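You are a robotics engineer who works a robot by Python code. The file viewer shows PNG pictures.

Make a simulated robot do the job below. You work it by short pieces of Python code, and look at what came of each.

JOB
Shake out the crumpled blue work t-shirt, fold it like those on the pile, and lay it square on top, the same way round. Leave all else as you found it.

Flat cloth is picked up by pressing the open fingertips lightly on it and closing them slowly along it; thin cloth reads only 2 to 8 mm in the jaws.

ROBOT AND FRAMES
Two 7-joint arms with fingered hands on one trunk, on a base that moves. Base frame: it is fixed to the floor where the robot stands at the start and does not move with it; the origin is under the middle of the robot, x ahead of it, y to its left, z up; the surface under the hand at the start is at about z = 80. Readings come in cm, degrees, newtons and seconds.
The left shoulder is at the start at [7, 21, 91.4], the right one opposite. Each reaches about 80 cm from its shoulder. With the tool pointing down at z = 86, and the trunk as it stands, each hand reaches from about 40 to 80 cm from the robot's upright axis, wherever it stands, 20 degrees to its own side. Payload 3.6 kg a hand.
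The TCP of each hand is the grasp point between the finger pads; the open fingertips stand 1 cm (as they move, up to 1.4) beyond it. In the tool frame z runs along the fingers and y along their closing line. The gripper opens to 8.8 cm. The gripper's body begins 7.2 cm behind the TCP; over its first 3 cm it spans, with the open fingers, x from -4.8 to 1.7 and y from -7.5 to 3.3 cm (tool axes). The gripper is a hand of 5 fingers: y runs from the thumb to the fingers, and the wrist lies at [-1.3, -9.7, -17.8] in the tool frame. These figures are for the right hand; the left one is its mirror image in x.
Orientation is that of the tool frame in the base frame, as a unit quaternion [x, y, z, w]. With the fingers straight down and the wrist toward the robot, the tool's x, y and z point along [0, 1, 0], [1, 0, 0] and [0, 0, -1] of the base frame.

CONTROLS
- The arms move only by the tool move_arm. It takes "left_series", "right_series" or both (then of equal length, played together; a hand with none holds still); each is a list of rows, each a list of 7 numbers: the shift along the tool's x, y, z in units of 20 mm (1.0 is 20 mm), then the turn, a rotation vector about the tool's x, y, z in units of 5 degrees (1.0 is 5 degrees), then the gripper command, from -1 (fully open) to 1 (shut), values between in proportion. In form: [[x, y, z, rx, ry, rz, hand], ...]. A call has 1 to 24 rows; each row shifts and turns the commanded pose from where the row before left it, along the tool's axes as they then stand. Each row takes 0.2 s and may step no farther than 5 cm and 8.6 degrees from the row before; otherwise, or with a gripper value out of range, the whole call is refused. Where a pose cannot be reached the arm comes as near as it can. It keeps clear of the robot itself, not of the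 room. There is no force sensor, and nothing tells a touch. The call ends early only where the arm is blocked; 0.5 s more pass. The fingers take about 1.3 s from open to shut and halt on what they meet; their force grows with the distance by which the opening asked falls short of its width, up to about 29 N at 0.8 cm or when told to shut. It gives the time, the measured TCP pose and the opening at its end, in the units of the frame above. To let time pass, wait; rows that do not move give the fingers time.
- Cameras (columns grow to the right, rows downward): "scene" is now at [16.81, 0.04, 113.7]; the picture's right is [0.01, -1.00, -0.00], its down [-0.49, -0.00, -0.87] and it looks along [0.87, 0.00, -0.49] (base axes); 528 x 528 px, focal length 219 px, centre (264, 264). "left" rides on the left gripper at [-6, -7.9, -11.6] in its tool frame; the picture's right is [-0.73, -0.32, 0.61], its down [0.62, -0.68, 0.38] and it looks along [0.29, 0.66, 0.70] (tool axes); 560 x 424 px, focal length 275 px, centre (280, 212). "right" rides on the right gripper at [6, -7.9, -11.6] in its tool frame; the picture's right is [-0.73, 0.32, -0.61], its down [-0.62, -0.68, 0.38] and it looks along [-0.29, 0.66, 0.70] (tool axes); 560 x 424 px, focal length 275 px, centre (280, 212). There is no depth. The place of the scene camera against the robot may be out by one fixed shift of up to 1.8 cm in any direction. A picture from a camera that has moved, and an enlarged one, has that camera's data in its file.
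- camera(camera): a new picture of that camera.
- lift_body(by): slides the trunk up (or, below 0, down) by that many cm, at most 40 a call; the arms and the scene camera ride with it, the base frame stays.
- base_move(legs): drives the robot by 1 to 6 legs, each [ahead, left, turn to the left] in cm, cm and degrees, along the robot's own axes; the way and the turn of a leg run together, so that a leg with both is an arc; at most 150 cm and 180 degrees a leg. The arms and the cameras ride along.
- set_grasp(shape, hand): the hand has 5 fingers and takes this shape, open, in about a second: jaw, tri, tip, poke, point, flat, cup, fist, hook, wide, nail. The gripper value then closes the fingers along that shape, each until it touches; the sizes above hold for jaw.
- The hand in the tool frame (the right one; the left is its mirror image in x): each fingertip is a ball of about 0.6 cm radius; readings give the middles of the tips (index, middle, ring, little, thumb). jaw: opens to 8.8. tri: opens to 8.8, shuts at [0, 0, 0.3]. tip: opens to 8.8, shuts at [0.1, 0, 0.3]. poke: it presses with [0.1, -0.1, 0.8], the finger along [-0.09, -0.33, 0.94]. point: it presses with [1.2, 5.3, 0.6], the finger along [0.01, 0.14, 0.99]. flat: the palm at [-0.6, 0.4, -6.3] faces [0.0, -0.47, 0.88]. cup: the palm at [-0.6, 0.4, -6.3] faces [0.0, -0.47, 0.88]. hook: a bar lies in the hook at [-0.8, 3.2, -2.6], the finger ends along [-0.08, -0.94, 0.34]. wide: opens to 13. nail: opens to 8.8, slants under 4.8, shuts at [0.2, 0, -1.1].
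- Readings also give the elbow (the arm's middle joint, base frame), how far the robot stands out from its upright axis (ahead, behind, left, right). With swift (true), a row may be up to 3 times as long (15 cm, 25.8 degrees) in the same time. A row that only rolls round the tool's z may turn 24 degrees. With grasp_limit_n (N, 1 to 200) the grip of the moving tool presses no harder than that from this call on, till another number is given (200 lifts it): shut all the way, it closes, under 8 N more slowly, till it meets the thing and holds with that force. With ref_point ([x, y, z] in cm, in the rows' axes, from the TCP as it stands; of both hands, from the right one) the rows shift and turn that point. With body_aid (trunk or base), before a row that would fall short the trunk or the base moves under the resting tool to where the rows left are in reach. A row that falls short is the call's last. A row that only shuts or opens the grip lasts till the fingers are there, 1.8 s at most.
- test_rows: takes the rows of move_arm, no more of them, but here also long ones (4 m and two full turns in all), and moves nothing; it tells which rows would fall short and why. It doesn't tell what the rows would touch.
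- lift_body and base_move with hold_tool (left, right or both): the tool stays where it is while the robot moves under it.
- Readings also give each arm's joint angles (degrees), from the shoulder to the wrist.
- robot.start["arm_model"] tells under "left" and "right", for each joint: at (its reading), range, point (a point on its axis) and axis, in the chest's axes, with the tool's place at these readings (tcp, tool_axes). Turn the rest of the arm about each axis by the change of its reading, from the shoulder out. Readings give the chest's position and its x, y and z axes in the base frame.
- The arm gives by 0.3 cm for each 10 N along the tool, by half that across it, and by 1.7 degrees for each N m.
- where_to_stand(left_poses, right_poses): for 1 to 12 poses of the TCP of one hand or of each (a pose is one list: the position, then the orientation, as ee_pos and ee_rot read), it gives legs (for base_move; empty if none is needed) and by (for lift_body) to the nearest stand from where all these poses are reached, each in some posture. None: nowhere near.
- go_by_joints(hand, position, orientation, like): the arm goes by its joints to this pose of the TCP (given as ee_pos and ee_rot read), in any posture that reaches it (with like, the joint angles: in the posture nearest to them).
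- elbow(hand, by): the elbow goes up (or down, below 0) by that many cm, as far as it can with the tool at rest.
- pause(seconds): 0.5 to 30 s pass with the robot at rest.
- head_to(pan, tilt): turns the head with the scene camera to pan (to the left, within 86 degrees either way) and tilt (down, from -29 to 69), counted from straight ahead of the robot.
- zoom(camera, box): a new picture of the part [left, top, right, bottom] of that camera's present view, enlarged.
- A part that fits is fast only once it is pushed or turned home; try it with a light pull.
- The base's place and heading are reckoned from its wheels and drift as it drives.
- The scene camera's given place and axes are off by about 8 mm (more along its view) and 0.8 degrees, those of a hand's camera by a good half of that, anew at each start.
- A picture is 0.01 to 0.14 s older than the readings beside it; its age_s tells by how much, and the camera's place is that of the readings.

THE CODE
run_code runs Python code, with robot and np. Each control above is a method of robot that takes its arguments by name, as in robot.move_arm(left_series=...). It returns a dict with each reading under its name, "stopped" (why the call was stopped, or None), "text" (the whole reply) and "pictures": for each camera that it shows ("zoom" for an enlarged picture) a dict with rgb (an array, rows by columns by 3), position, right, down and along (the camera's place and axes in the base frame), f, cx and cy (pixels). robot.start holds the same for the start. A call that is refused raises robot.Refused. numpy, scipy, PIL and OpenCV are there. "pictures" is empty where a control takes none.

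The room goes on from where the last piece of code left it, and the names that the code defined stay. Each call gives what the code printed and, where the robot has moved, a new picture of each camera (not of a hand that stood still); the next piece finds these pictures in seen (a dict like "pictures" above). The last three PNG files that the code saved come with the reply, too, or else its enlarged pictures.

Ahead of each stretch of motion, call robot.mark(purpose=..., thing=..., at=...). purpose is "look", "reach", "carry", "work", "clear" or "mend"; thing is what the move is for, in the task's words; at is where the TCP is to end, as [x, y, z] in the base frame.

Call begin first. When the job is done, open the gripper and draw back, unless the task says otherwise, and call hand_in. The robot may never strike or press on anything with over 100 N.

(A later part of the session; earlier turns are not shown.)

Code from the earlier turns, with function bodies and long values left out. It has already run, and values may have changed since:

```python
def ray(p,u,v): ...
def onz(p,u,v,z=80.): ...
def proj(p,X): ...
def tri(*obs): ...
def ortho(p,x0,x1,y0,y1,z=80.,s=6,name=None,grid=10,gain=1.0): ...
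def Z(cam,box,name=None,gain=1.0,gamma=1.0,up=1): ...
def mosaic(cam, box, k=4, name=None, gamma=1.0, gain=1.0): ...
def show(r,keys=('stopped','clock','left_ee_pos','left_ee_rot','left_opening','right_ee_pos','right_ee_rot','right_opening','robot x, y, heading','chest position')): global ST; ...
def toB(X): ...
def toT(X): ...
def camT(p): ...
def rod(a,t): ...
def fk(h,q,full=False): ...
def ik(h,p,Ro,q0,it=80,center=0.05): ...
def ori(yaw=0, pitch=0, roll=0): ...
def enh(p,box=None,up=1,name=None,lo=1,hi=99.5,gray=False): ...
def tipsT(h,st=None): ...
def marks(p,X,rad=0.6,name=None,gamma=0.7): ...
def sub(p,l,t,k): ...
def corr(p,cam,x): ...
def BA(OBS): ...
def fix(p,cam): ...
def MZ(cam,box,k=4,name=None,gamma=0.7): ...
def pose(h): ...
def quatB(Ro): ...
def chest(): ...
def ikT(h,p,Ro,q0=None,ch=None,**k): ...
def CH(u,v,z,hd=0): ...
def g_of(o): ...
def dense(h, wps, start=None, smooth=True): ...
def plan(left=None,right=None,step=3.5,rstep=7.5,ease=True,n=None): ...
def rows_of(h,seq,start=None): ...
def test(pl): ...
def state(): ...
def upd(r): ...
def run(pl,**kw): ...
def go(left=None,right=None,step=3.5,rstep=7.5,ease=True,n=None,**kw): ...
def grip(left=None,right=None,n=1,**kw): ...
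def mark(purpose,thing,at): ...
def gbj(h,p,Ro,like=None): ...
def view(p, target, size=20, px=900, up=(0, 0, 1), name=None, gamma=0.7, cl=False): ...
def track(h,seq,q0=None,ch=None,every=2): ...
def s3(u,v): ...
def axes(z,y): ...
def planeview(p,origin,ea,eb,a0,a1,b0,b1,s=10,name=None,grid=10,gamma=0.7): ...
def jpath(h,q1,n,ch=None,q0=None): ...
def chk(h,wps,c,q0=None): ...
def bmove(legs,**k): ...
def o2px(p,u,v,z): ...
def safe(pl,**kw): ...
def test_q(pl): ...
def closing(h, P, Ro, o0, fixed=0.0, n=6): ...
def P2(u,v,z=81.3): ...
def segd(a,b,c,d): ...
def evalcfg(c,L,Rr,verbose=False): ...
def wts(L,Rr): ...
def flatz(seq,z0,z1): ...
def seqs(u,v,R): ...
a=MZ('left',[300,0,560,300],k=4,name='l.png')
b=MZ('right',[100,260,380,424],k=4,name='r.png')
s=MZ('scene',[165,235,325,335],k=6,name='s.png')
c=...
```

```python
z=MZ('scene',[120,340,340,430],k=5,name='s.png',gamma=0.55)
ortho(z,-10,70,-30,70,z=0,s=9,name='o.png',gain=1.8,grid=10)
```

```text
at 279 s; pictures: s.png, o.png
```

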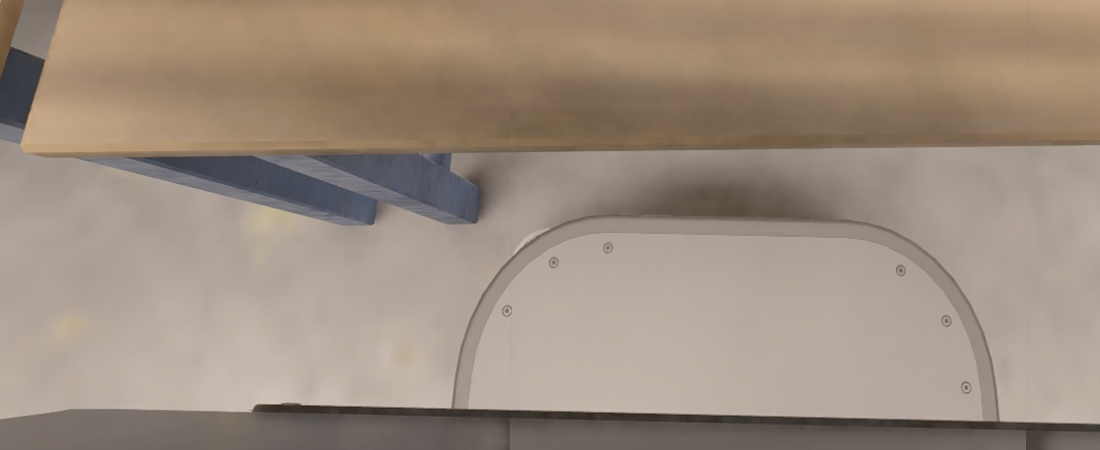

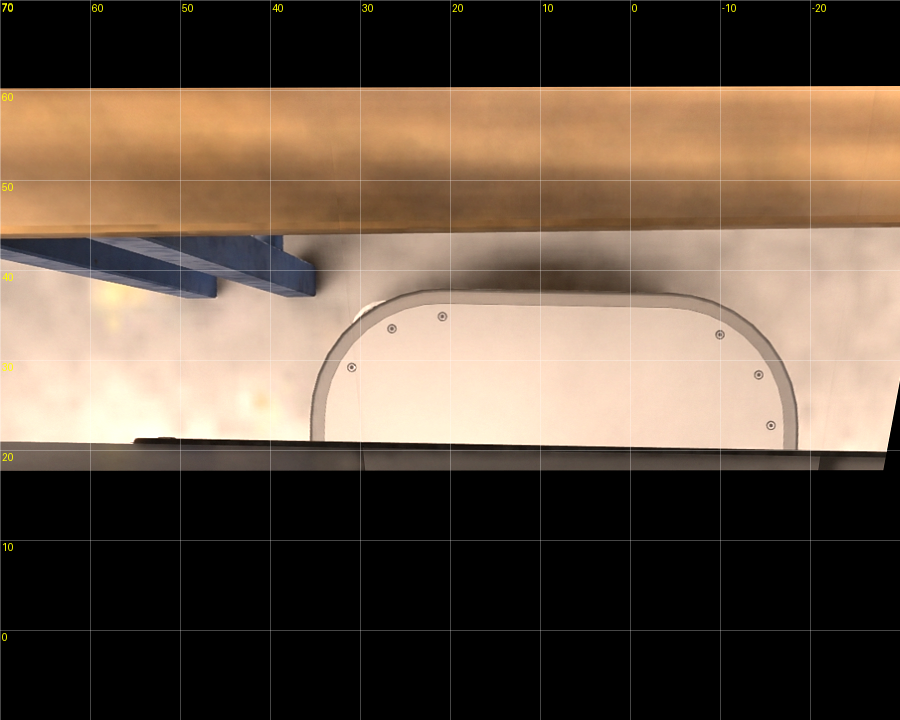

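```python
for c in [(22,10,116,-10),(22,10,116,-5),(24,9,116,-10)]:
    print(c)
    chk('left',[((67,28,81.3),ori(y,12,0)) for y in (-120,-130)]+[((67,22,105),ori(-100,5,0)),((67,15,120),ori(-85,10,10))],CH(*c))
    chk('right',[((57.5,19,83),ori(90,0,0)),((57.5,31,83),ori(100,0,0))]+[((46.5,28,81.3),ori(y,-12,0)) for y in (120,130)]+[((46,22,105),ori(100,0,0)),((46,15,120),ori(85,10,-10))],CH(*c))
```

```text
(22, 10, 116, -10)
l (67, 28, 81.3) [  55.   62.  -77.   87.  126.  -73. -101.] 0.0 0.0
l (67, 28, 81.3) [  64.   58.  -88.   83.  129.  -79. -109.] 0.0 0.0
l (67, 22, 105) [ 91.  68. -81. 112. 125. -71. -49.] 0.0 0.0
l (67, 15, 120) [111.  59. -77. 113. 118. -66. -19.] 0.0 0.0
r (57.5, 19, 83) [ 65.  10. -92. 101.  71. -52. -11.] 0.0 0.0
r (57.5, 31, 83) [ 63. -14. -91.  75.  79. -54. -26.] 0.0 0.0
r (46.5, 28, 81.3) [  66.  -16. -102.   90.   77.  -62.  -23.] 0.0 0.0
r (46.5, 28, 81.3) [  67.  -18. -102.   87.   83.  -64.  -36.] 0.0 0.0
r (46, 22, 105) [101.   3. -84. 120.  97. -53.   9.] 0.0 0.0
r (46, 15, 120) [118.  23. -68. 130. 106. -55.  22.] 0.0 0.0
(22, 10, 116, -5)
l (67, 28, 81.3) [  61.   54.  -82.   82.  126.  -75. -101.] 0.0 0.0
l (67, 28, 81.3) [  68.   50.  -92.   78.  130.  -80. -110.] 0.0 0.0
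l (67, 22, 105) [ 94.  60. -84. 107. 126. -70. -51.] 0.0 0.0
l (67, 15, 120) [110.  52. -77. 110. 119. -65. -21.] 0.0 0.0
r (57.5, 19, 83) [ 65.  16. -92. 105.  68. -51.  -6.] 0.0 0.0
r (57.5, 31, 83) [ 64.  -8. -91.  80.  77. -53. -21.] 0.0 0.0
r (46.5, 28, 81.3) [  68.  -11. -102.   94.   76.  -61.  -19.] 0.0 0.0
r (46.5, 28, 81.3) [  69.  -13. -102.   91.   82.  -62.  -31.] 0.0 0.0
r (46, 22, 105) [101.   8. -85. 124.  95. -53.  14.] 0.0 0.0
r (46, 15, 120) [119.  28. -68. 133. 105. -56.  25.] 0.0 0.0
(24, 9, 116, -10)
l (67, 28, 81.3) [  52.   66.  -76.   92.  126.  -72. -101.] 0.0 0.0
l (67, 28, 81.3) [  61.   62.  -86.   88.  128.  -78. -108.] 0.0 0.0
l (67, 22, 105) [ 89.  72. -78. 116. 125. -71. -48.] 0.0 0.0
l (67, 15, 120) [111.  62. -75. 118. 119. -67. -17.] 0.0 0.0
r (57.5, 19, 83) [ 65.   9. -94. 104.  67. -52.  -5.] 0.0 0.0
r (57.5, 31, 83) [ 62. -15. -92.  77.  76. -54. -22.] 0.0 0.0
r (46.5, 28, 81.3) [  65.  -18. -102.   91.   74.  -63.  -20.] 0.0 0.0
r (46.5, 28, 81.3) [  66.  -19. -102.   88.   80.  -64.  -32.] 0.0 0.0
r (46, 22, 105) [102.   0. -84. 122.  95. -53.  15.] 0.0 0.0
r (46, 15, 120) [120.  21. -67. 131. 104. -55.  27.] 0.0 0.0
at 279 s; pictures: none, as the robot has not moved
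```

```python
mark('work','hem of the blue t-shirt',(57.5,31,83))
bmove([[7.8,2.6,-5]]); state()
pL,RL=pose('left'); pR,RR=pose('right')
R0=ori(93,0,0)
pl=plan(left=[((74,30,92),ori(-108,4,0),g_of(5)),((71.5,30,91),ori(-120,8,0),g_of(6))],
        right=[((57.3,20.5,87.5),R0,1),((57.3,18.8,83.5),R0,1)])
Lp,LR,Lg=pl['left'][-1]
for v,z in [(20.2,83.3),(21.7,83.25),(23.2,83.2),(24.7,83.1),(26.2,82.95),(27.7,82.8),(29.2,82.7),(30.7,82.7),(32,83.2),(32.6,85)]:
    pl['right'].append((np.array([57.3,v,z]),R0,1)); pl['left'].append((Lp,LR,Lg))
for p,y,pi,g in [((56.3,32.4,87.8),98,-2,0.7),((53.5,31.6,90),104,-4,0.4),((50,30.6,91),110,-6,0.1),((47,29.8,91),116,-8,-0.1),((45.8,29.5,90.5),122,-10,g_of(6))]:
    pl['right'].append((np.array(p,float),ori(y,pi,0),g)); pl['left'].append((Lp,LR,Lg))
print(len(pl['right']))
safe(pl); state()
for c in ['scene','left','right']:
    r=robot.camera(camera=c); p=fix(r['pictures'][c],c); globals()['P_'+c]=p
ortho(P_left,38,78,2,40,z=82,s=22,name='l.png',gain=1.4,grid=5)
```

```text
base [22.01 10.42] dt 1.5 
left [78.24 28.83 91.89] z [ 0.05 -0.01 -1.  ] y [-0.13 -0.99  0.  ] open 3.38 q [72, 53, -74, 80, 113, -73, -71] elbow [ 52.85  51.13 110.71]
right [56.95 30.02 91.86] z [-0. -0. -1.] y [-0.05  1.   -0.  ] open 3.44 q [74, -4, -87, 94, 75, -58, 0] elbow [ 56.52  -8.75 108.08]
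chest [ 22.42  10.52 115.82] hd -6.0 t 280.8
21
left [71.58 29.96 91.11] z [-0.07 -0.12 -0.99] y [-0.49 -0.86  0.14] open 5.77 q [83, 56, -95, 82, 133, -80, -96] elbow [ 52.62  52.55 113.4 ]
right [45.56 29.45 90.56] z [ 0.1  -0.15 -0.98] y [-0.52  0.83 -0.18] open 4.83 q [74, -13, -90, 99, 82, -69, -15] elbow [ 55.76  -4.03 107.98]
chest [ 22.26  10.47 115.81] hd -6.0 t 285.6
at 286 s; pictures: scene, right, left, l.png
```

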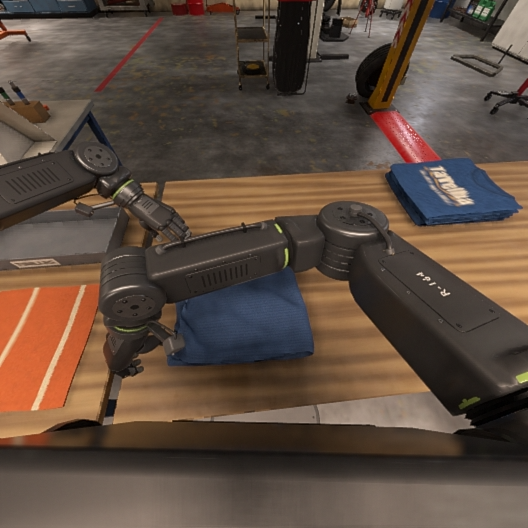

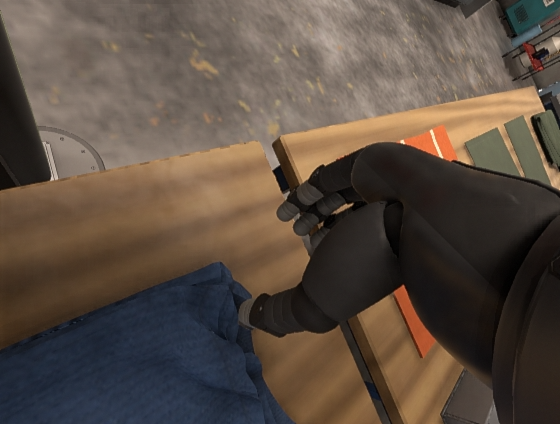

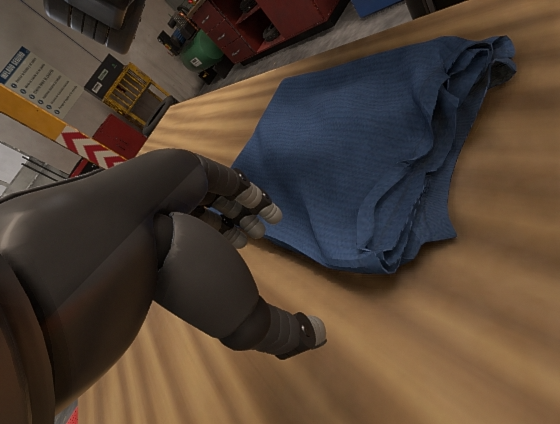

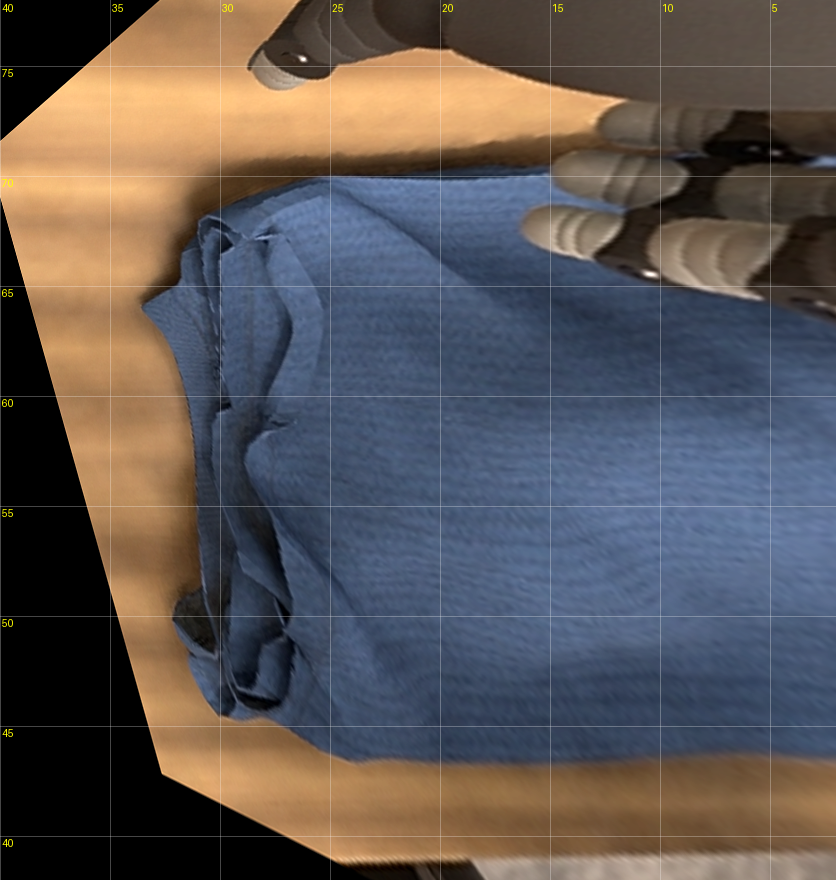

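```python
a=MZ('left',[300,20,540,290],k=4,name='l.png')
b=MZ('right',[100,240,330,424],k=4,name='r.png')
s=MZ('scene',[155,265,325,375],k=6,name='s.png')
```

```text
at 286 s; pictures: l.png, r.png, s.png
```

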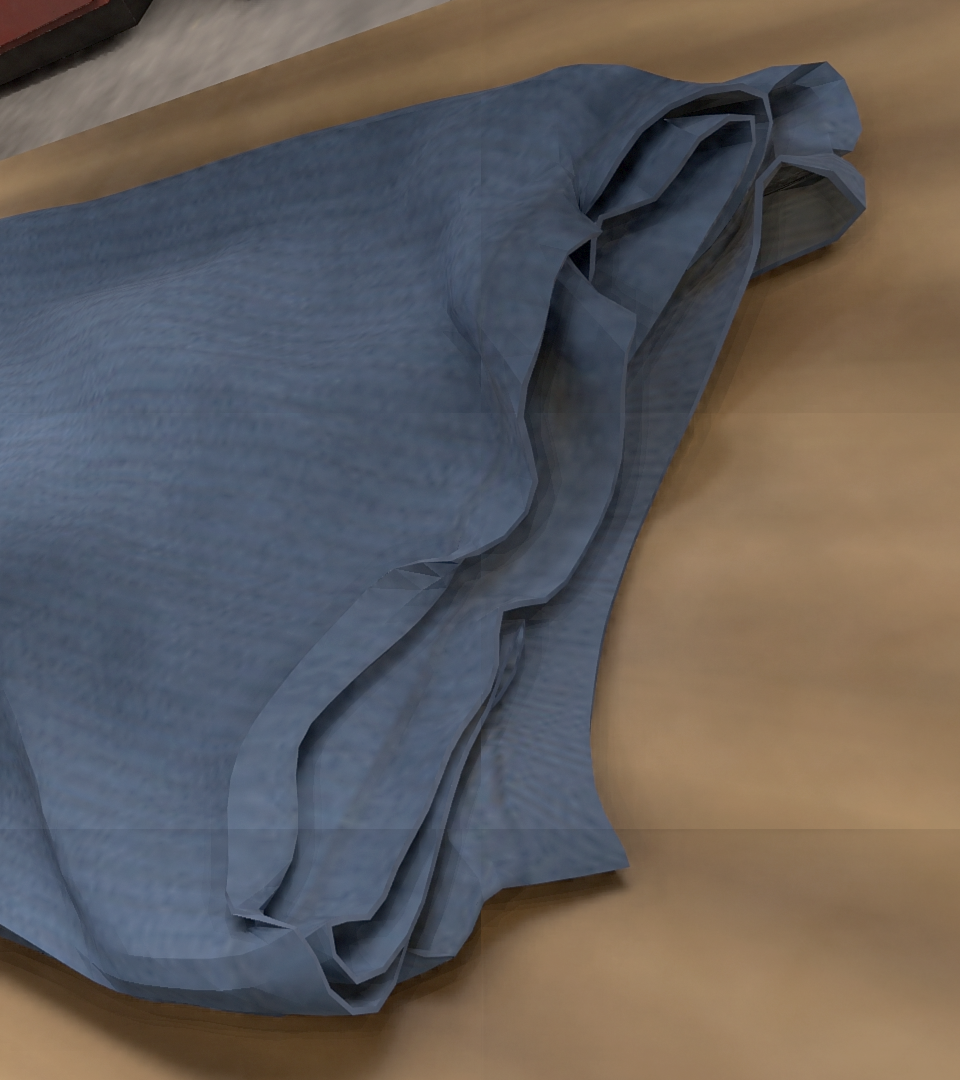

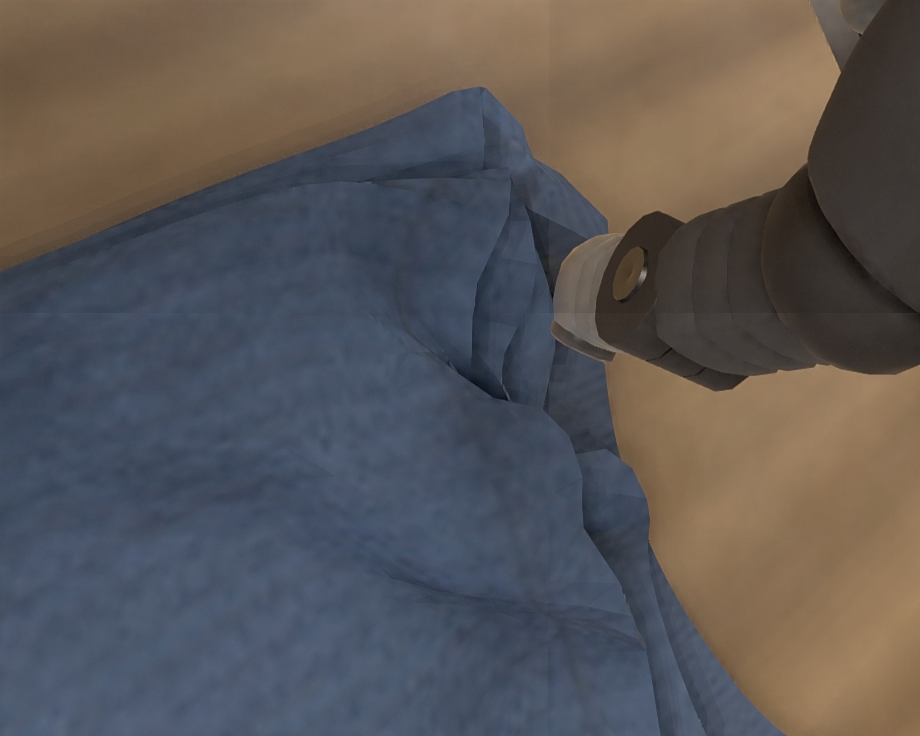

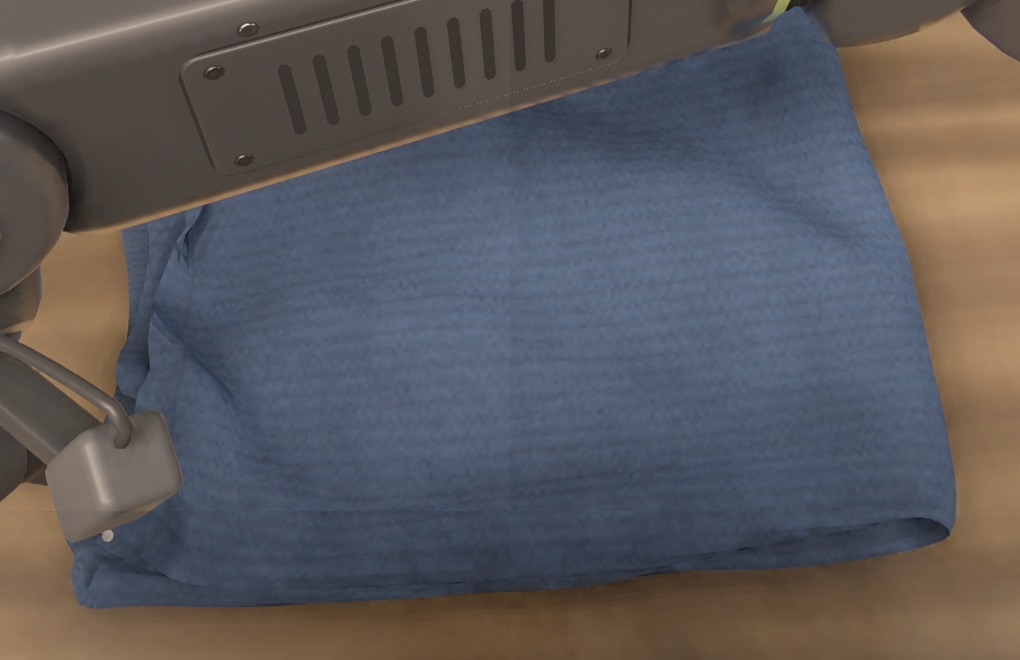

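```python
print('near shoulder',tri((s,90,607),(b,484,88)),tri((a,826,62),(b,484,88)))
print('near hem',tri((a,768,97),(b,510,172)))
print('far neck',onz(a,628,866,80.5))
for z in (80.8,81.3,81.8): print(z,'far hem corner',onz(a,360,1012,z),'edge',onz(a,120,992,z),'sh',onz(a,455,958,z))
ortho(a,58,76,16,36,z=81.3,s=45,name='l.png',gain=1.4,grid=2)
ortho(b,40,58,16,36,z=81.3,s=45,name='r.png',gain=1.6,grid=2)
```

```text
near shoulder (array([45.19, 30.14, 80.8 ]), [0.12, 0.12]) (array([45.06, 29.8 , 81.6 ]), [0.11, 0.11])
near hem (array([46.73, 29.39, 82.33]), [0.15, 0.15])
far neck [63.5  33.01 80.5 ]
80.8 far hem corner [67.96 30.02 80.8 ] edge [69.85 24.75 80.8 ] sh [66.28 31.17 80.8 ]
81.3 far hem corner [68.03 30.29 81.3 ] edge [69.87 25.14 81.3 ] sh [66.39 31.41 81.3 ]
81.8 far hem corner [68.1  30.56 81.8 ] edge [69.9  25.54 81.8 ] sh [66.51 31.65 81.8 ]
at 286 s; pictures: l.png, r.png
```

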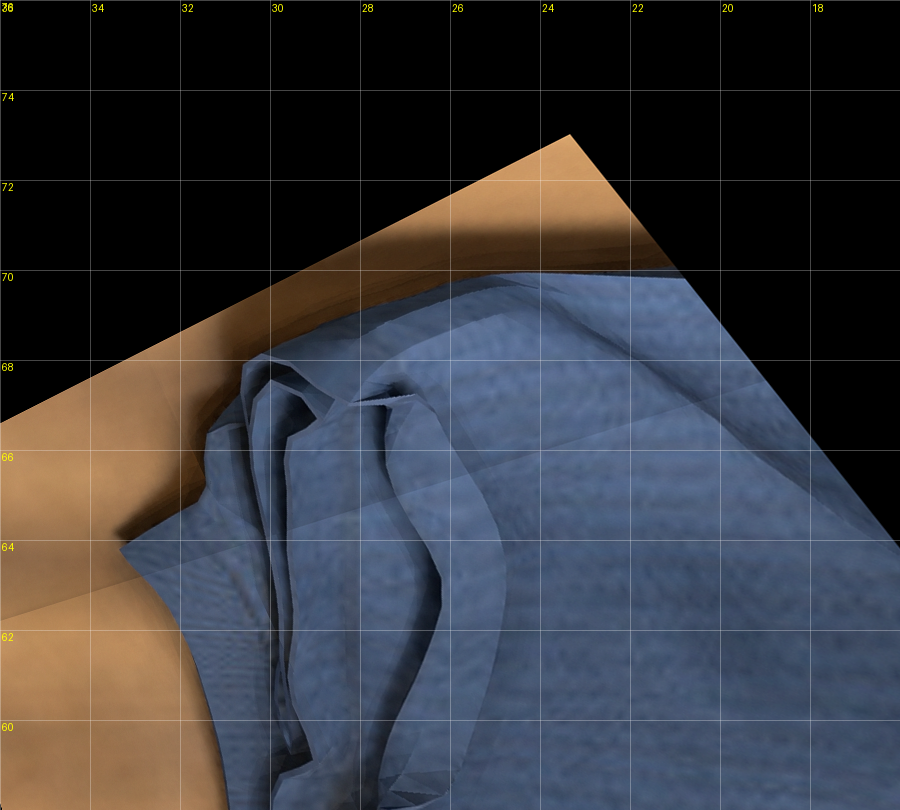

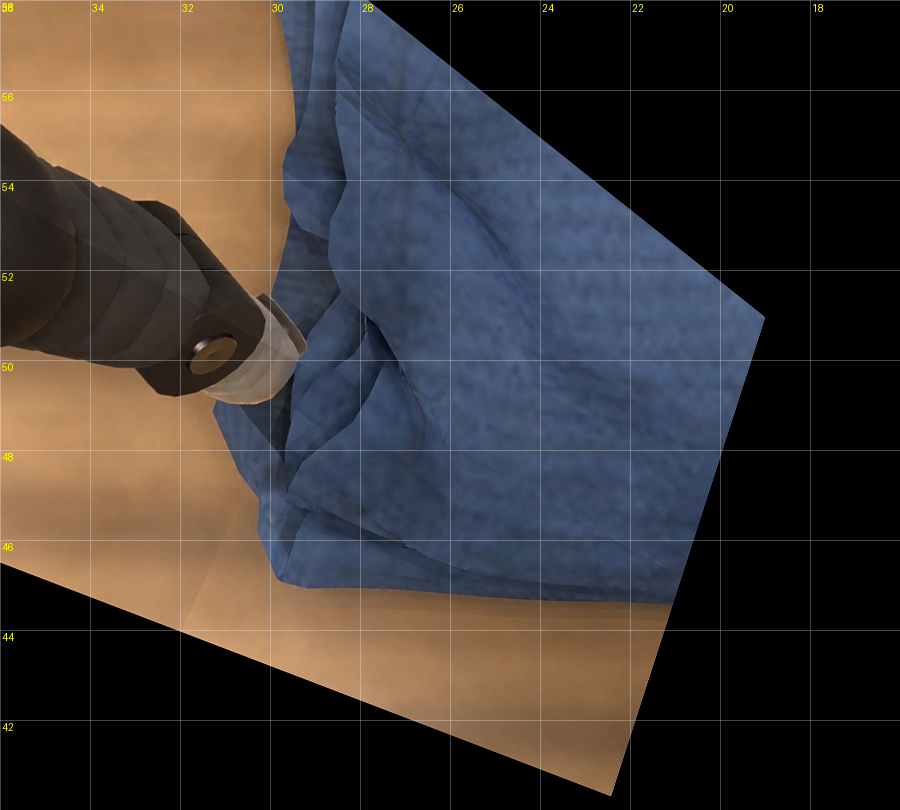

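```python
for h in ['left','right']:
    p,Rm=pose(h); print(h,np.round((tipsT(h)-p)@Rm,2).tolist())
def zt(o):  # tip centre offset along the tool z at opening o
    return np.interp(o,[0,1.5,3,4.5,6,7.5,8.8],[0.3,0.5,0.68,0.72,0.68,0.5,0.2])
def pinch_seq(corner,yaw,outer,o0=6.8,o1=1.0,share=0.6,t0=10,t1=19,zout=79.65,n=7,gap=0.9):
    # outer=+1: fingers outside, -1: thumb outside
    d=np.array([np.cos(np.radians(yaw)),np.sin(np.radians(yaw)),0])*outer
    out=[]
    for k in range(n+1):
        f=k/n; o=o0+(o1-o0)*f; t=t0+(t1-t0)*f
        Rm=ori(yaw,-outer*t,0)
        tip=np.array([corner[0],corner[1],zout+0.6])+d*(gap-share*(o0-o))
        P=tip-Rm@np.array([0,outer*(o/2+0.6),zt(o)])
        inner=P+Rm@np.array([0,-outer*(o/2+0.6),zt(o)])
        out.append((P,Rm,g_of(o),inner))
    return out
SL=pinch_seq((68.0,30.1),-122,-1,o0=6.8,share=0.6)
SR=pinch_seq((45.3,29.8),126,+1,o0=6.4,share=0.5,gap=1.1)
for S in (SL,SR):
    for P,Rm,g,i in S: print(np.round(P,2),round(g,2),np.round(i,2))
c=CH(22.26,10.47,115.8,-6)
chk('left',[(tuple(np.round(x[0],1)),x[1]) for x in SL[::2]+SL[-1:]],c)
chk('right',[(tuple(np.round(x[0],1)),x[1]) for x in SR[::2]+SR[-1:]],c)
```

```text
left [[-0.54, 3.44, 0.33], [0.89, 3.49, 0.3], [2.21, 3.55, 0.01], [3.69, 3.82, -1.1], [0.03, -3.7, 0.24]]
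right [[0.55, 3.27, 0.36], [-0.93, 3.2, 0.35], [-2.22, 3.06, 0.11], [-3.53, 3.59, -1.04], [0.02, -3.26, 0.32]]
[66.44 27.61 81.52] -0.55 [64.3  24.18 81.64]
[66.42 27.57 81.62] -0.36 [64.49 24.48 81.65]
[66.39 27.52 81.63] -0.17 [64.67 24.77 81.63]
[66.36 27.47 81.6 ] 0.02 [64.85 25.06 81.57]
[66.32 27.41 81.53] 0.21 [65.03 25.34 81.47]
[66.28 27.34 81.41] 0.4 [65.2  25.62 81.34]
[66.22 27.25 81.22] 0.58 [65.37 25.89 81.17]
[66.16 27.15 81.02] 0.77 [65.53 26.15 80.97]
[46.79 27.75 81.53] -0.45 [49.05 24.63 81.57]
[46.77 27.78 81.59] -0.28 [48.82 24.96 81.59]
[46.75 27.8  81.6 ] -0.1 [48.58 25.28 81.57]
[46.74 27.82 81.57] 0.07 [48.35 25.6  81.52]
[46.74 27.82 81.5 ] 0.25 [48.12 25.92 81.43]
[46.74 27.82 81.38] 0.42 [47.9  26.23 81.31]
[46.75 27.8  81.21] 0.6 [47.68 26.53 81.15]
[46.77 27.78 81.02] 0.77 [47.46 26.82 80.97]
l (np.float64(66.4), np.float64(27.6), np.float64(81.5)) [  64.   56.  -86.   87.  125.  -72. -100.] 0.0 0.0
l (np.float64(66.4), np.float64(27.5), np.float64(81.6)) [  61.   56.  -84.   86.  127.  -74. -101.] 0.0 0.0
l (np.float64(66.3), np.float64(27.4), np.float64(81.5)) [  60.   55.  -82.   84.  129.  -76. -103.] 0.0 0.0
l (np.float64(66.2), np.float64(27.2), np.float64(81.2)) [  58.   54.  -81.   81.  131.  -77. -105.] 0.0 0.0
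l (np.float64(66.2), np.float64(27.1), np.float64(81.0)) [  57.   54.  -81.   80.  132.  -78. -106.] 0.0 0.0
r (np.float64(46.8), np.float64(27.8), np.float64(81.5)) [  68.  -11. -101.   94.   81.  -60.  -28.] 0.0 0.0
r (np.float64(46.8), np.float64(27.8), np.float64(81.6)) [  70.  -12. -102.   94.   80.  -62.  -26.] 0.0 0.0
r (np.float64(46.7), np.float64(27.8), np.float64(81.5)) [  71.  -14. -103.   93.   80.  -63.  -24.] 0.0 0.0
r (np.float64(46.8), np.float64(27.8), np.float64(81.2)) [  72.  -16. -104.   92.   79.  -64.  -23.] 0.0 0.0
r (np.float64(46.8), np.float64(27.8), np.float64(81.0)) [  72.  -17. -105.   91.   79.  -65.  -23.] 0.0 0.0
at 286 s; pictures: none, as the robot has not moved
```

```python
def zt(o): return 0.33
SL=pinch_seq((68.0,30.1),-122,-1,o0=6.8,o1=1.2,share=0.6,t0=12,t1=20,zout=79.7,n=9)
SR=pinch_seq((45.3,29.8),126,+1,o0=6.4,o1=1.2,share=0.5,gap=1.1,t0=13,t1=22,zout=79.7,n=9)
up=np.array([0,0,1.0])
pl=plan(left=[(SL[0][0]+up*4,SL[0][1],SL[0][2])],right=[(SR[0][0]+up*4,SR[0][1],SR[0][2])],ease=False,step=2.5)
for h,S in (('left',SL),('right',SR)):
    for dz in (2.4,1.2,0.4,0,0): pl[h].append((S[0][0]+up*dz,S[0][1],S[0][2]))
mark('reach','open end of the folded blue t-shirt',tuple(SR[0][0]))
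safe(pl,grasp_limit_n=16); state()
print(tipsT('left').round(1).tolist()); print(tipsT('right').round(1).tolist())
print(SL[0][0],SR[0][0])
a=MZ('left',[180,120,480,380],k=3,name='l.png')
b=MZ('right',[130,140,430,400],k=3,name='r.png')
```

```text
right off by [0.06 0.16 0.38]
left [66.27 27.66 81.78] z [-0.11 -0.17 -0.98] y [-0.52 -0.83  0.2 ] open 6.56 q [71, 56, -97, 86, 132, -69, -103] elbow [ 51.85  52.46 109.18]
right [46.85 27.92 81.86] z [ 0.13 -0.17 -0.98] y [-0.57  0.79 -0.21] open 6.4 q [62, -11, -95, 93, 73, -69, -27] elbow [ 53.27  -5.32 101.71]
chest [ 22.17  10.37 115.78] hd -6.0 t 288.0
[[63.8, 24.5, 82.3], [65.0, 23.8, 82.3], [66.2, 23.1, 82.5], [67.4, 22.6, 83.8], [68.4, 31.0, 80.7]]
[[44.4, 30.5, 80.6], [45.7, 31.4, 80.8], [46.6, 32.3, 81.0], [47.5, 33.2, 82.1], [49.1, 24.7, 82.4]]
[66.44 27.6  81.45] [46.79 27.75 81.48]
at 288 s; pictures: scene, right, left, l.png, r.png
```

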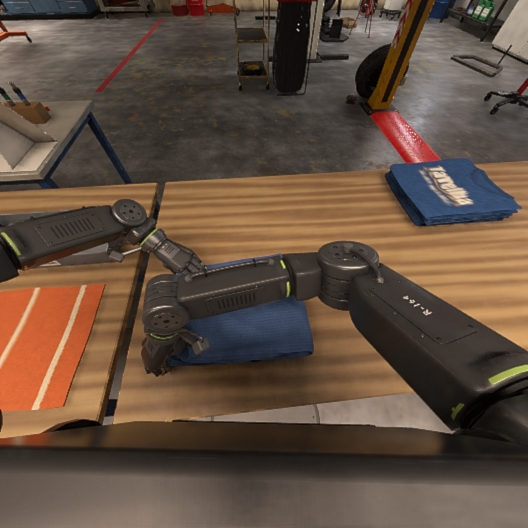

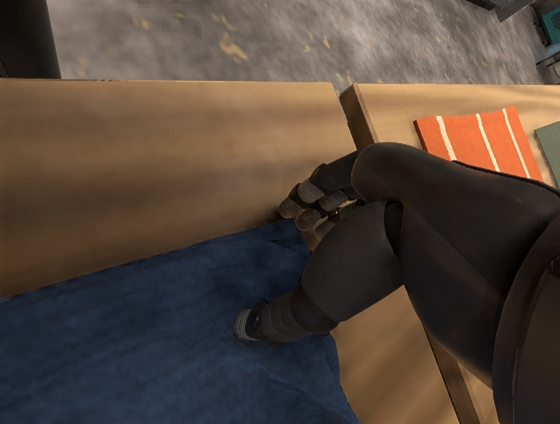

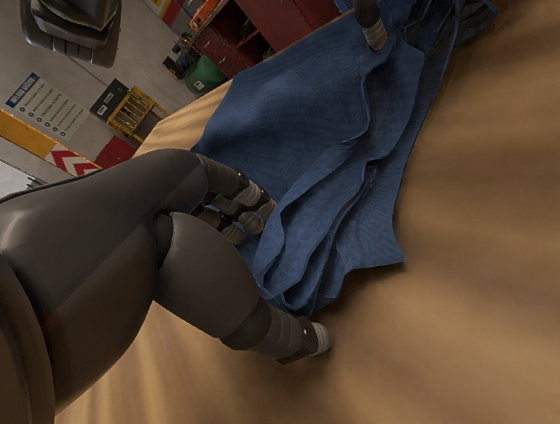

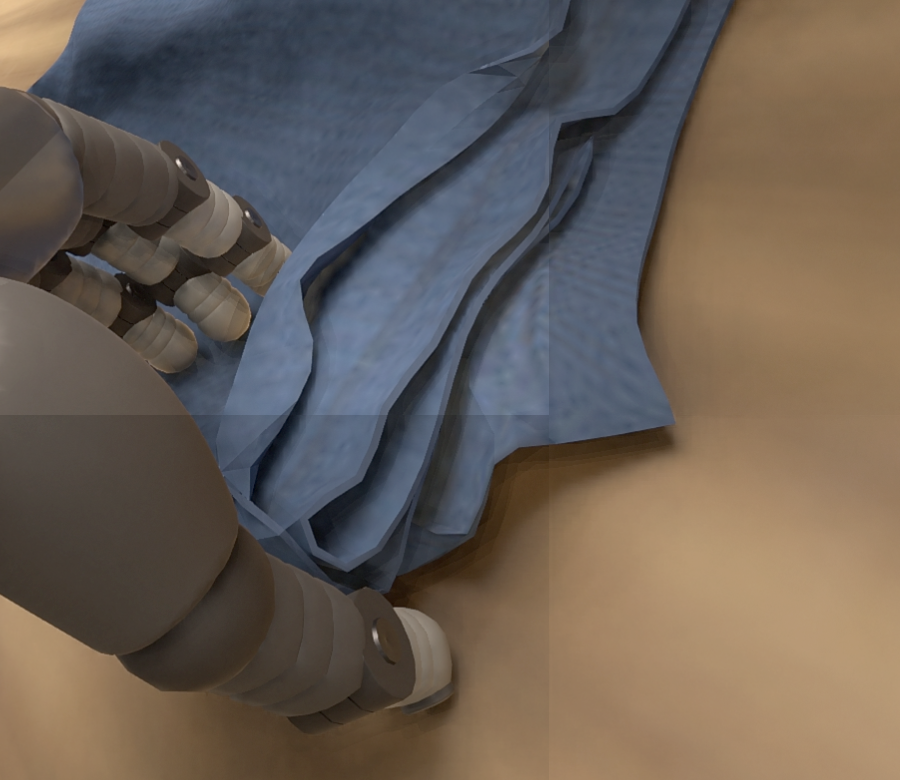

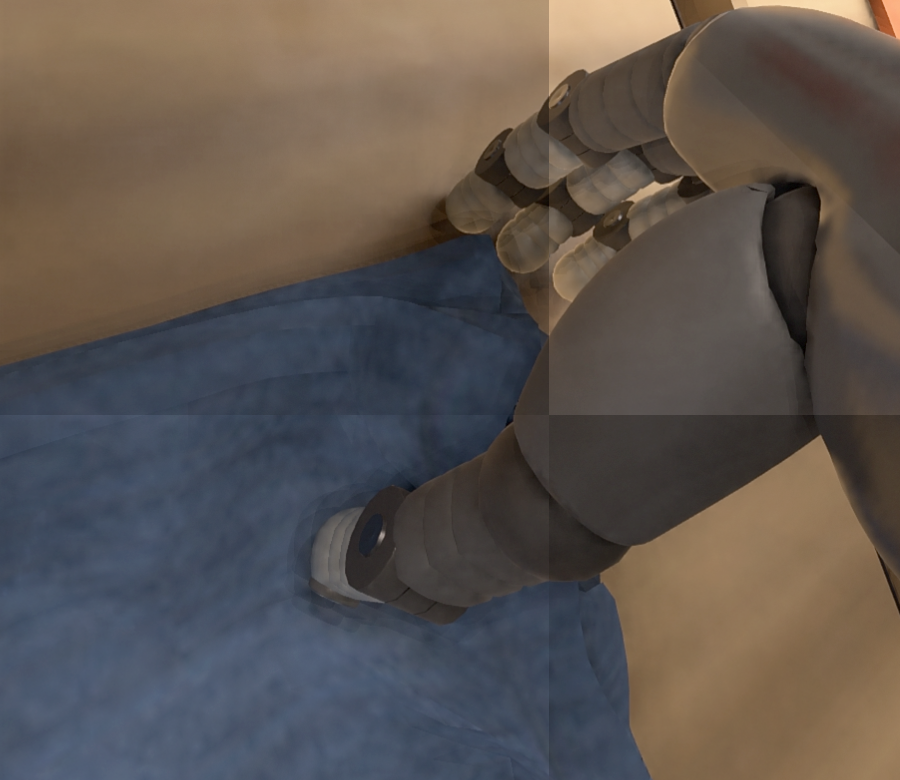

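```python
pl={'left':[(x[0],x[1],x[2]) for x in SL[1:]],'right':[(x[0],x[1],x[2]) for x in SR[1:]]}
for h,S in (('left',SL),('right',SR)):
    for k in range(3): pl[h].append((S[-1][0],S[-1][1],1))
safe(pl,grasp_limit_n=16); state()
print(tipsT('left').round(1).tolist()); print(tipsT('right').round(1).tolist())
a=MZ('left',[180,120,480,380],k=3,name='l.png')
b=MZ('right',[130,140,430,400],k=3,name='r.png')
```

```text
left [65.98 26.99 81.19] z [-0.18 -0.3  -0.93] y [-0.5  -0.79  0.35] open 1.76 q [66, 53, -94, 78, 140, -75, -111] elbow [ 51.76  51.54 107.31]
right [46.57 27.8  81.2 ] z [ 0.22 -0.31 -0.92] y [-0.54  0.75 -0.38] open 1.02 q [64, -17, -99, 90, 71, -75, -22] elbow [ 53.13  -2.27 103.4 ]
chest [ 21.93  10.46 115.82] hd -6.0 t 291.3
[[64.7, 25.9, 81.5], [65.8, 25.1, 81.6], [67.4, 24.4, 81.7], [68.6, 24.4, 82.6], [65.9, 27.4, 81.0]]
[[45.7, 28.1, 80.6], [46.9, 29.0, 80.7], [48.0, 29.8, 80.8], [48.8, 30.9, 81.8], [47.1, 27.0, 81.5]]
at 294 s; pictures: scene, right, left, l.png, r.png
```

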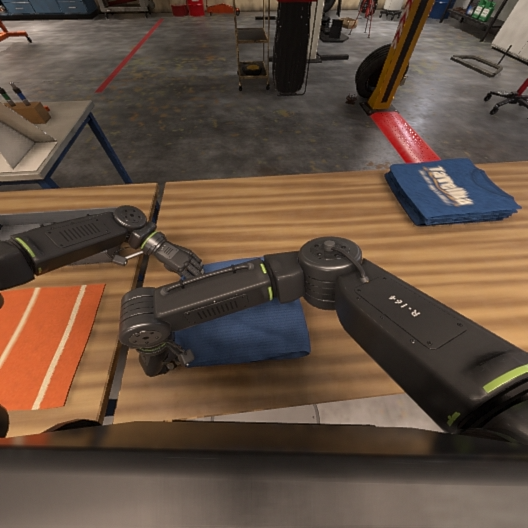

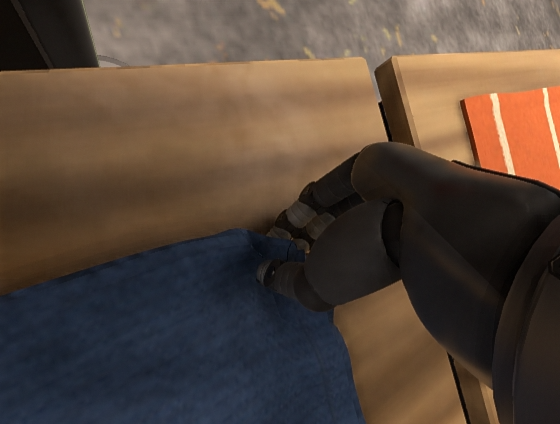

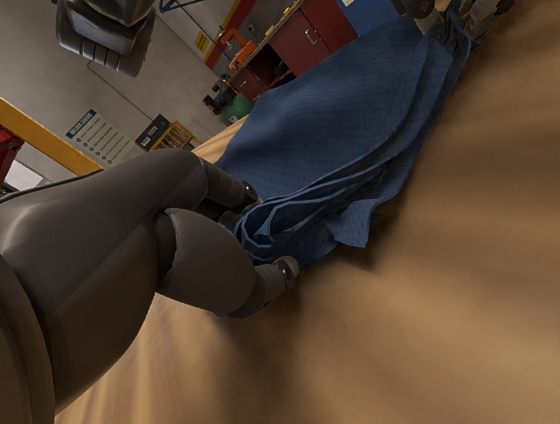

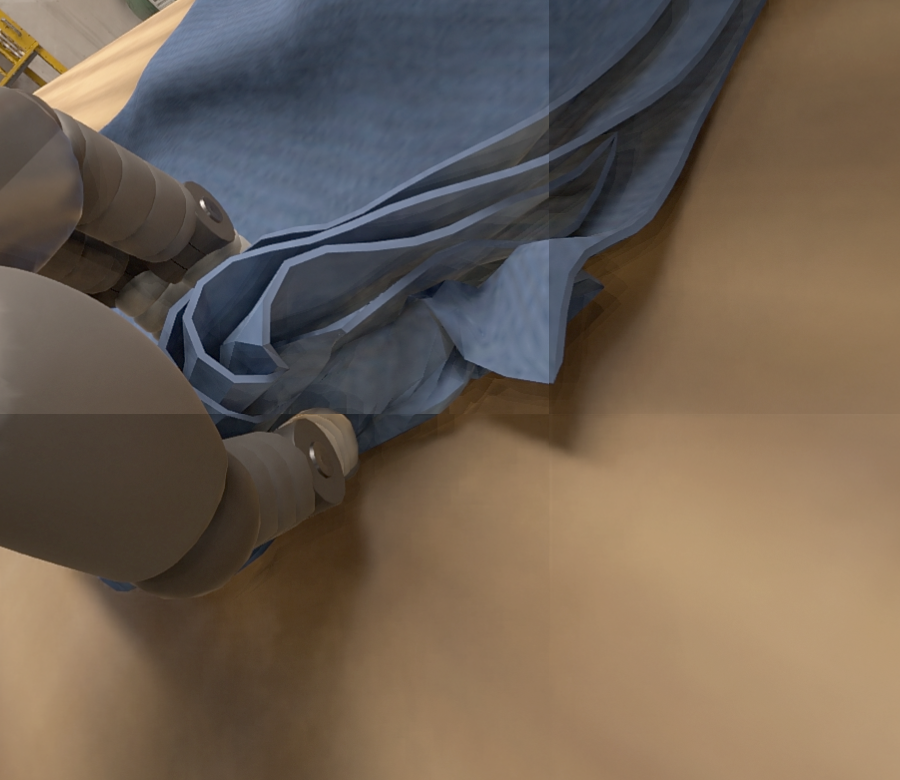

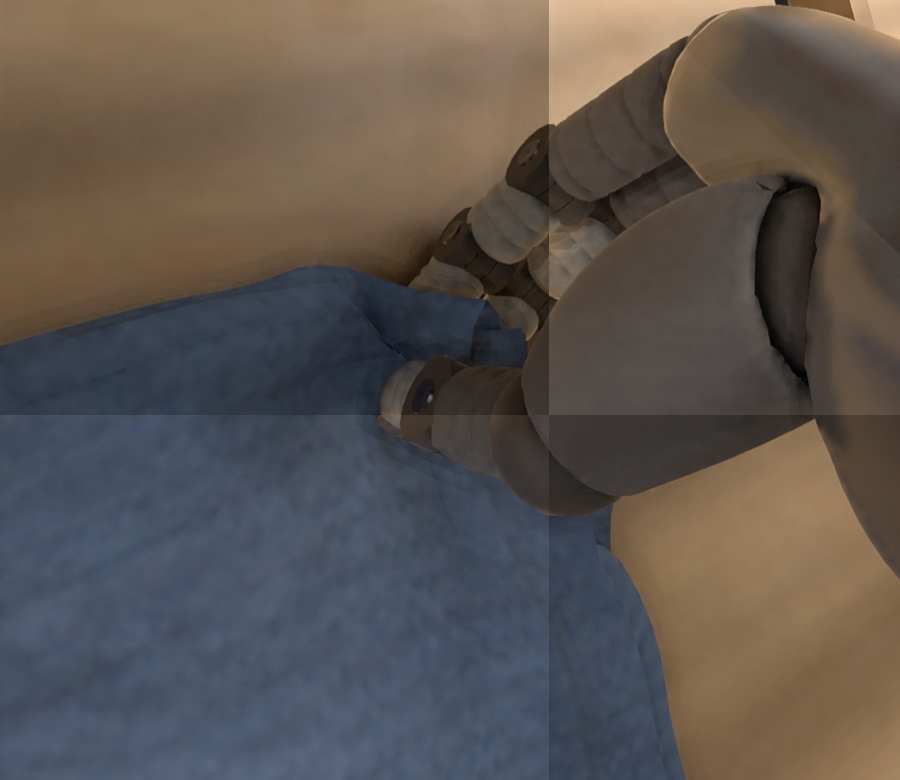

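```python
mark('carry','folded blue t-shirt',(46.6,26,88))
pl=plan(left=[((66.2,27.0,83),ori(-121,18,0),1),((66.3,26.2,88),ori(-116,12,0),1)],right=[((46.7,27.6,83),ori(125,-20,0),1),((46.6,26.8,88),ori(120,-13,0),1)],step=1.4)
safe(pl,grasp_limit_n=16); state()
a=MZ('left',[180,60,520,380],k=3,name='l.png')
b=MZ('right',[100,140,430,424],k=3,name='r.png')
s=MZ('scene',[125,245,325,385],k=5,name='s.png')
```

```text
left off by [ 0.22  0.06 -0.48]
right off by [ 0.31 -0.07 -0.56]
left [66.52 26.26 87.52] z [-0.09 -0.18 -0.98] y [-0.43 -0.88  0.21] open 1.36 q [77, 60, -96, 95, 133, -67, -92] elbow [ 50.51  53.93 111.82]
right [46.91 26.73 87.44] z [ 0.11 -0.19 -0.97] y [-0.49  0.84 -0.23] open 0.44 q [70, -9, -92, 102, 77, -71, -15] elbow [ 55.6   -6.23 105.73]
chest [ 22.15  10.53 115.73] hd -6.0 t 295.6
at 296 s; pictures: scene, right, left, l.png, r.png, s.png
```

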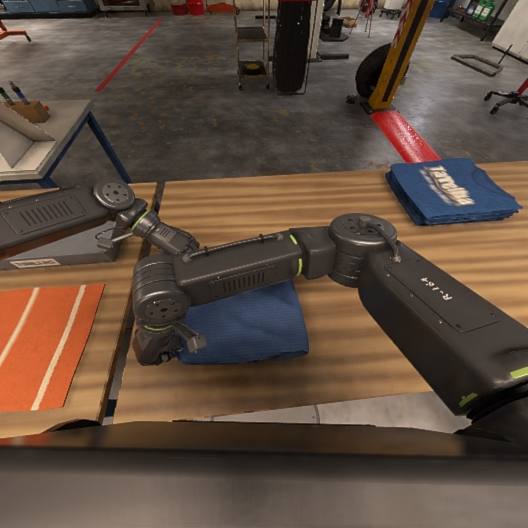

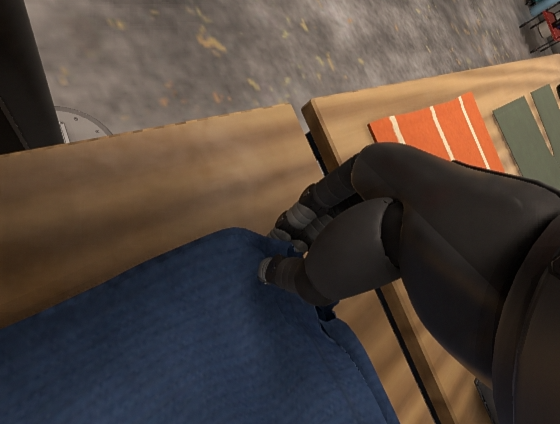

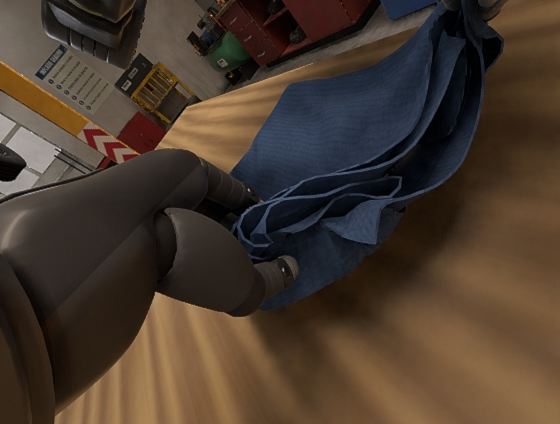

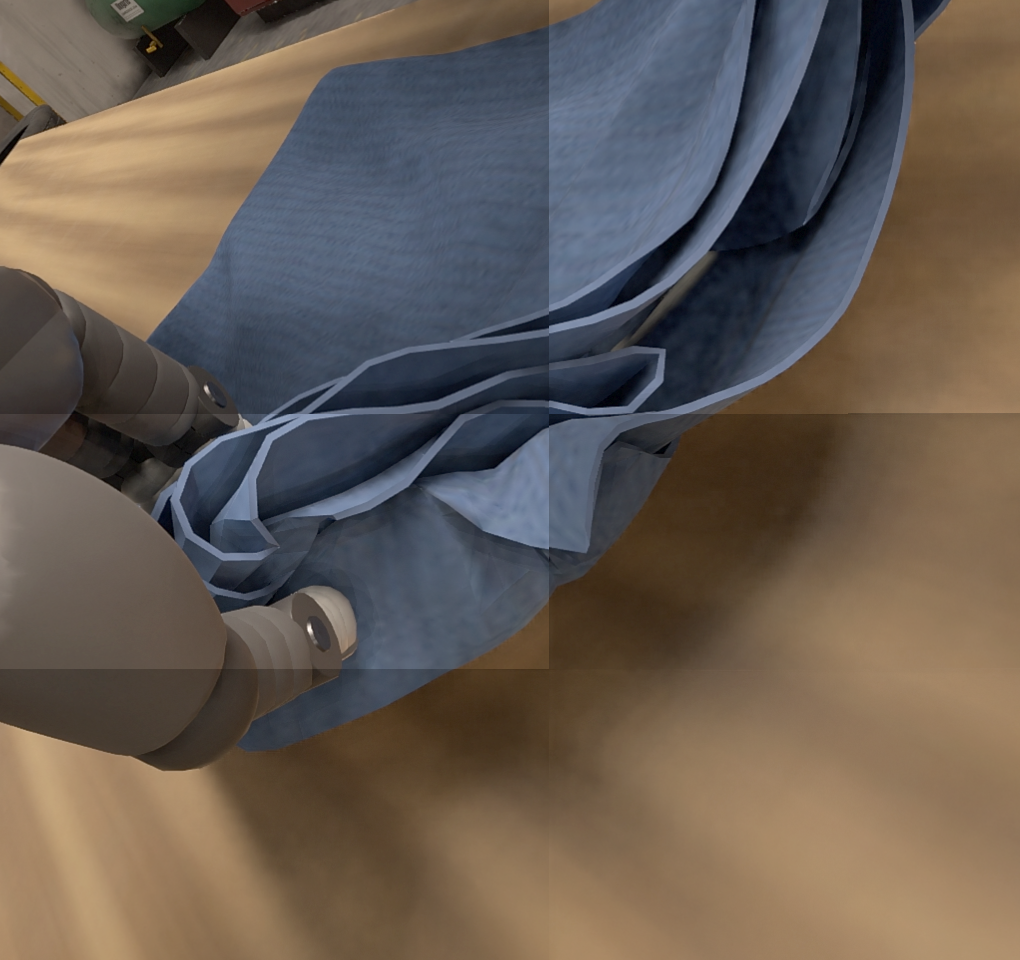

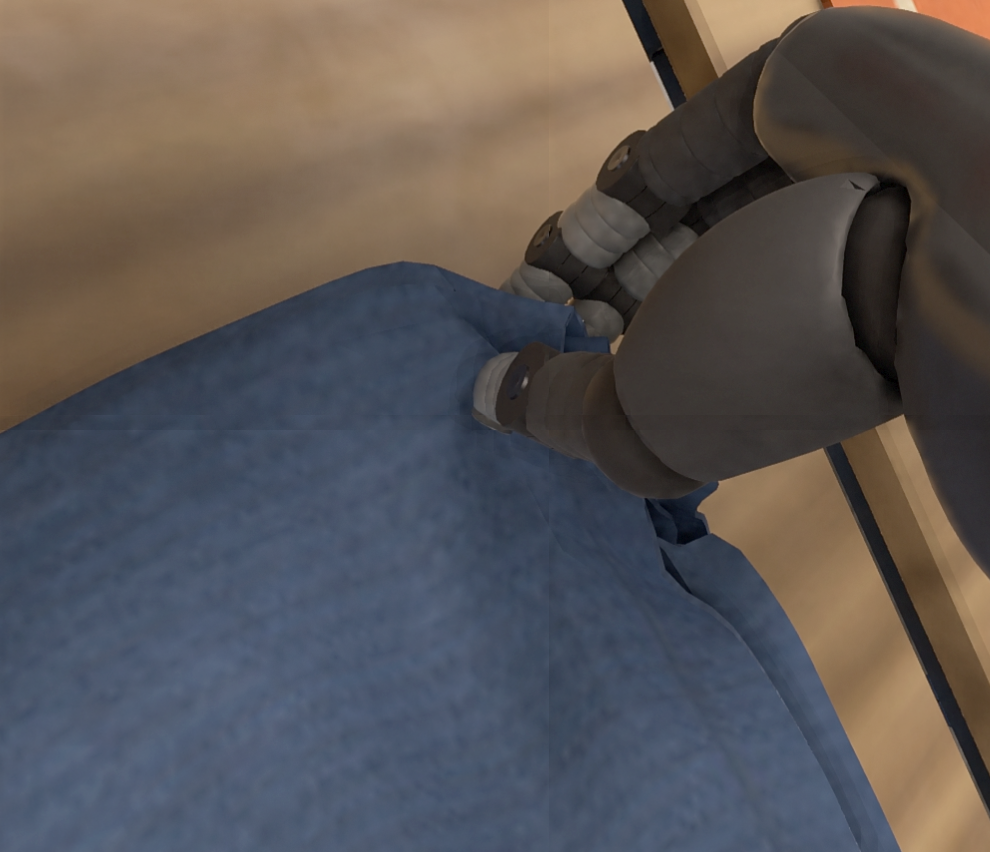

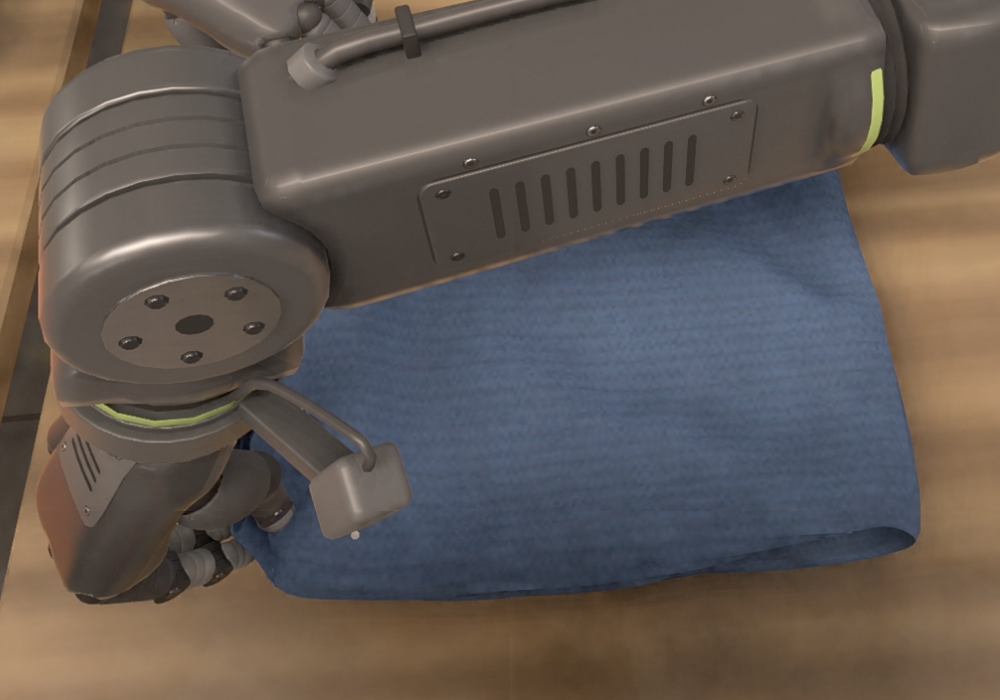

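```python
a=MZ('left',[400,0,530,130],k=6,name='l.png',gamma=0.55)
b=MZ('right',[230,200,340,310],k=6,name='r.png',gamma=0.55)
for h in ['left','right']:
    p,Rm=pose(h); print(h,np.round((tipsT(h)-p)@Rm,2).tolist())
```

```text
left [[-0.58, 1.54, 0.3], [0.91, 1.36, 0.16], [2.33, 1.09, 0.04], [3.57, 1.16, -0.99], [-0.11, -0.3, -0.01]]
right [[0.55, 0.93, 0.31], [-0.95, 0.8, 0.34], [-2.33, 0.55, 0.09], [-3.61, 0.48, -1.08], [-0.06, -0.82, 0.23]]
at 296 s; pictures: l.png, r.png
```

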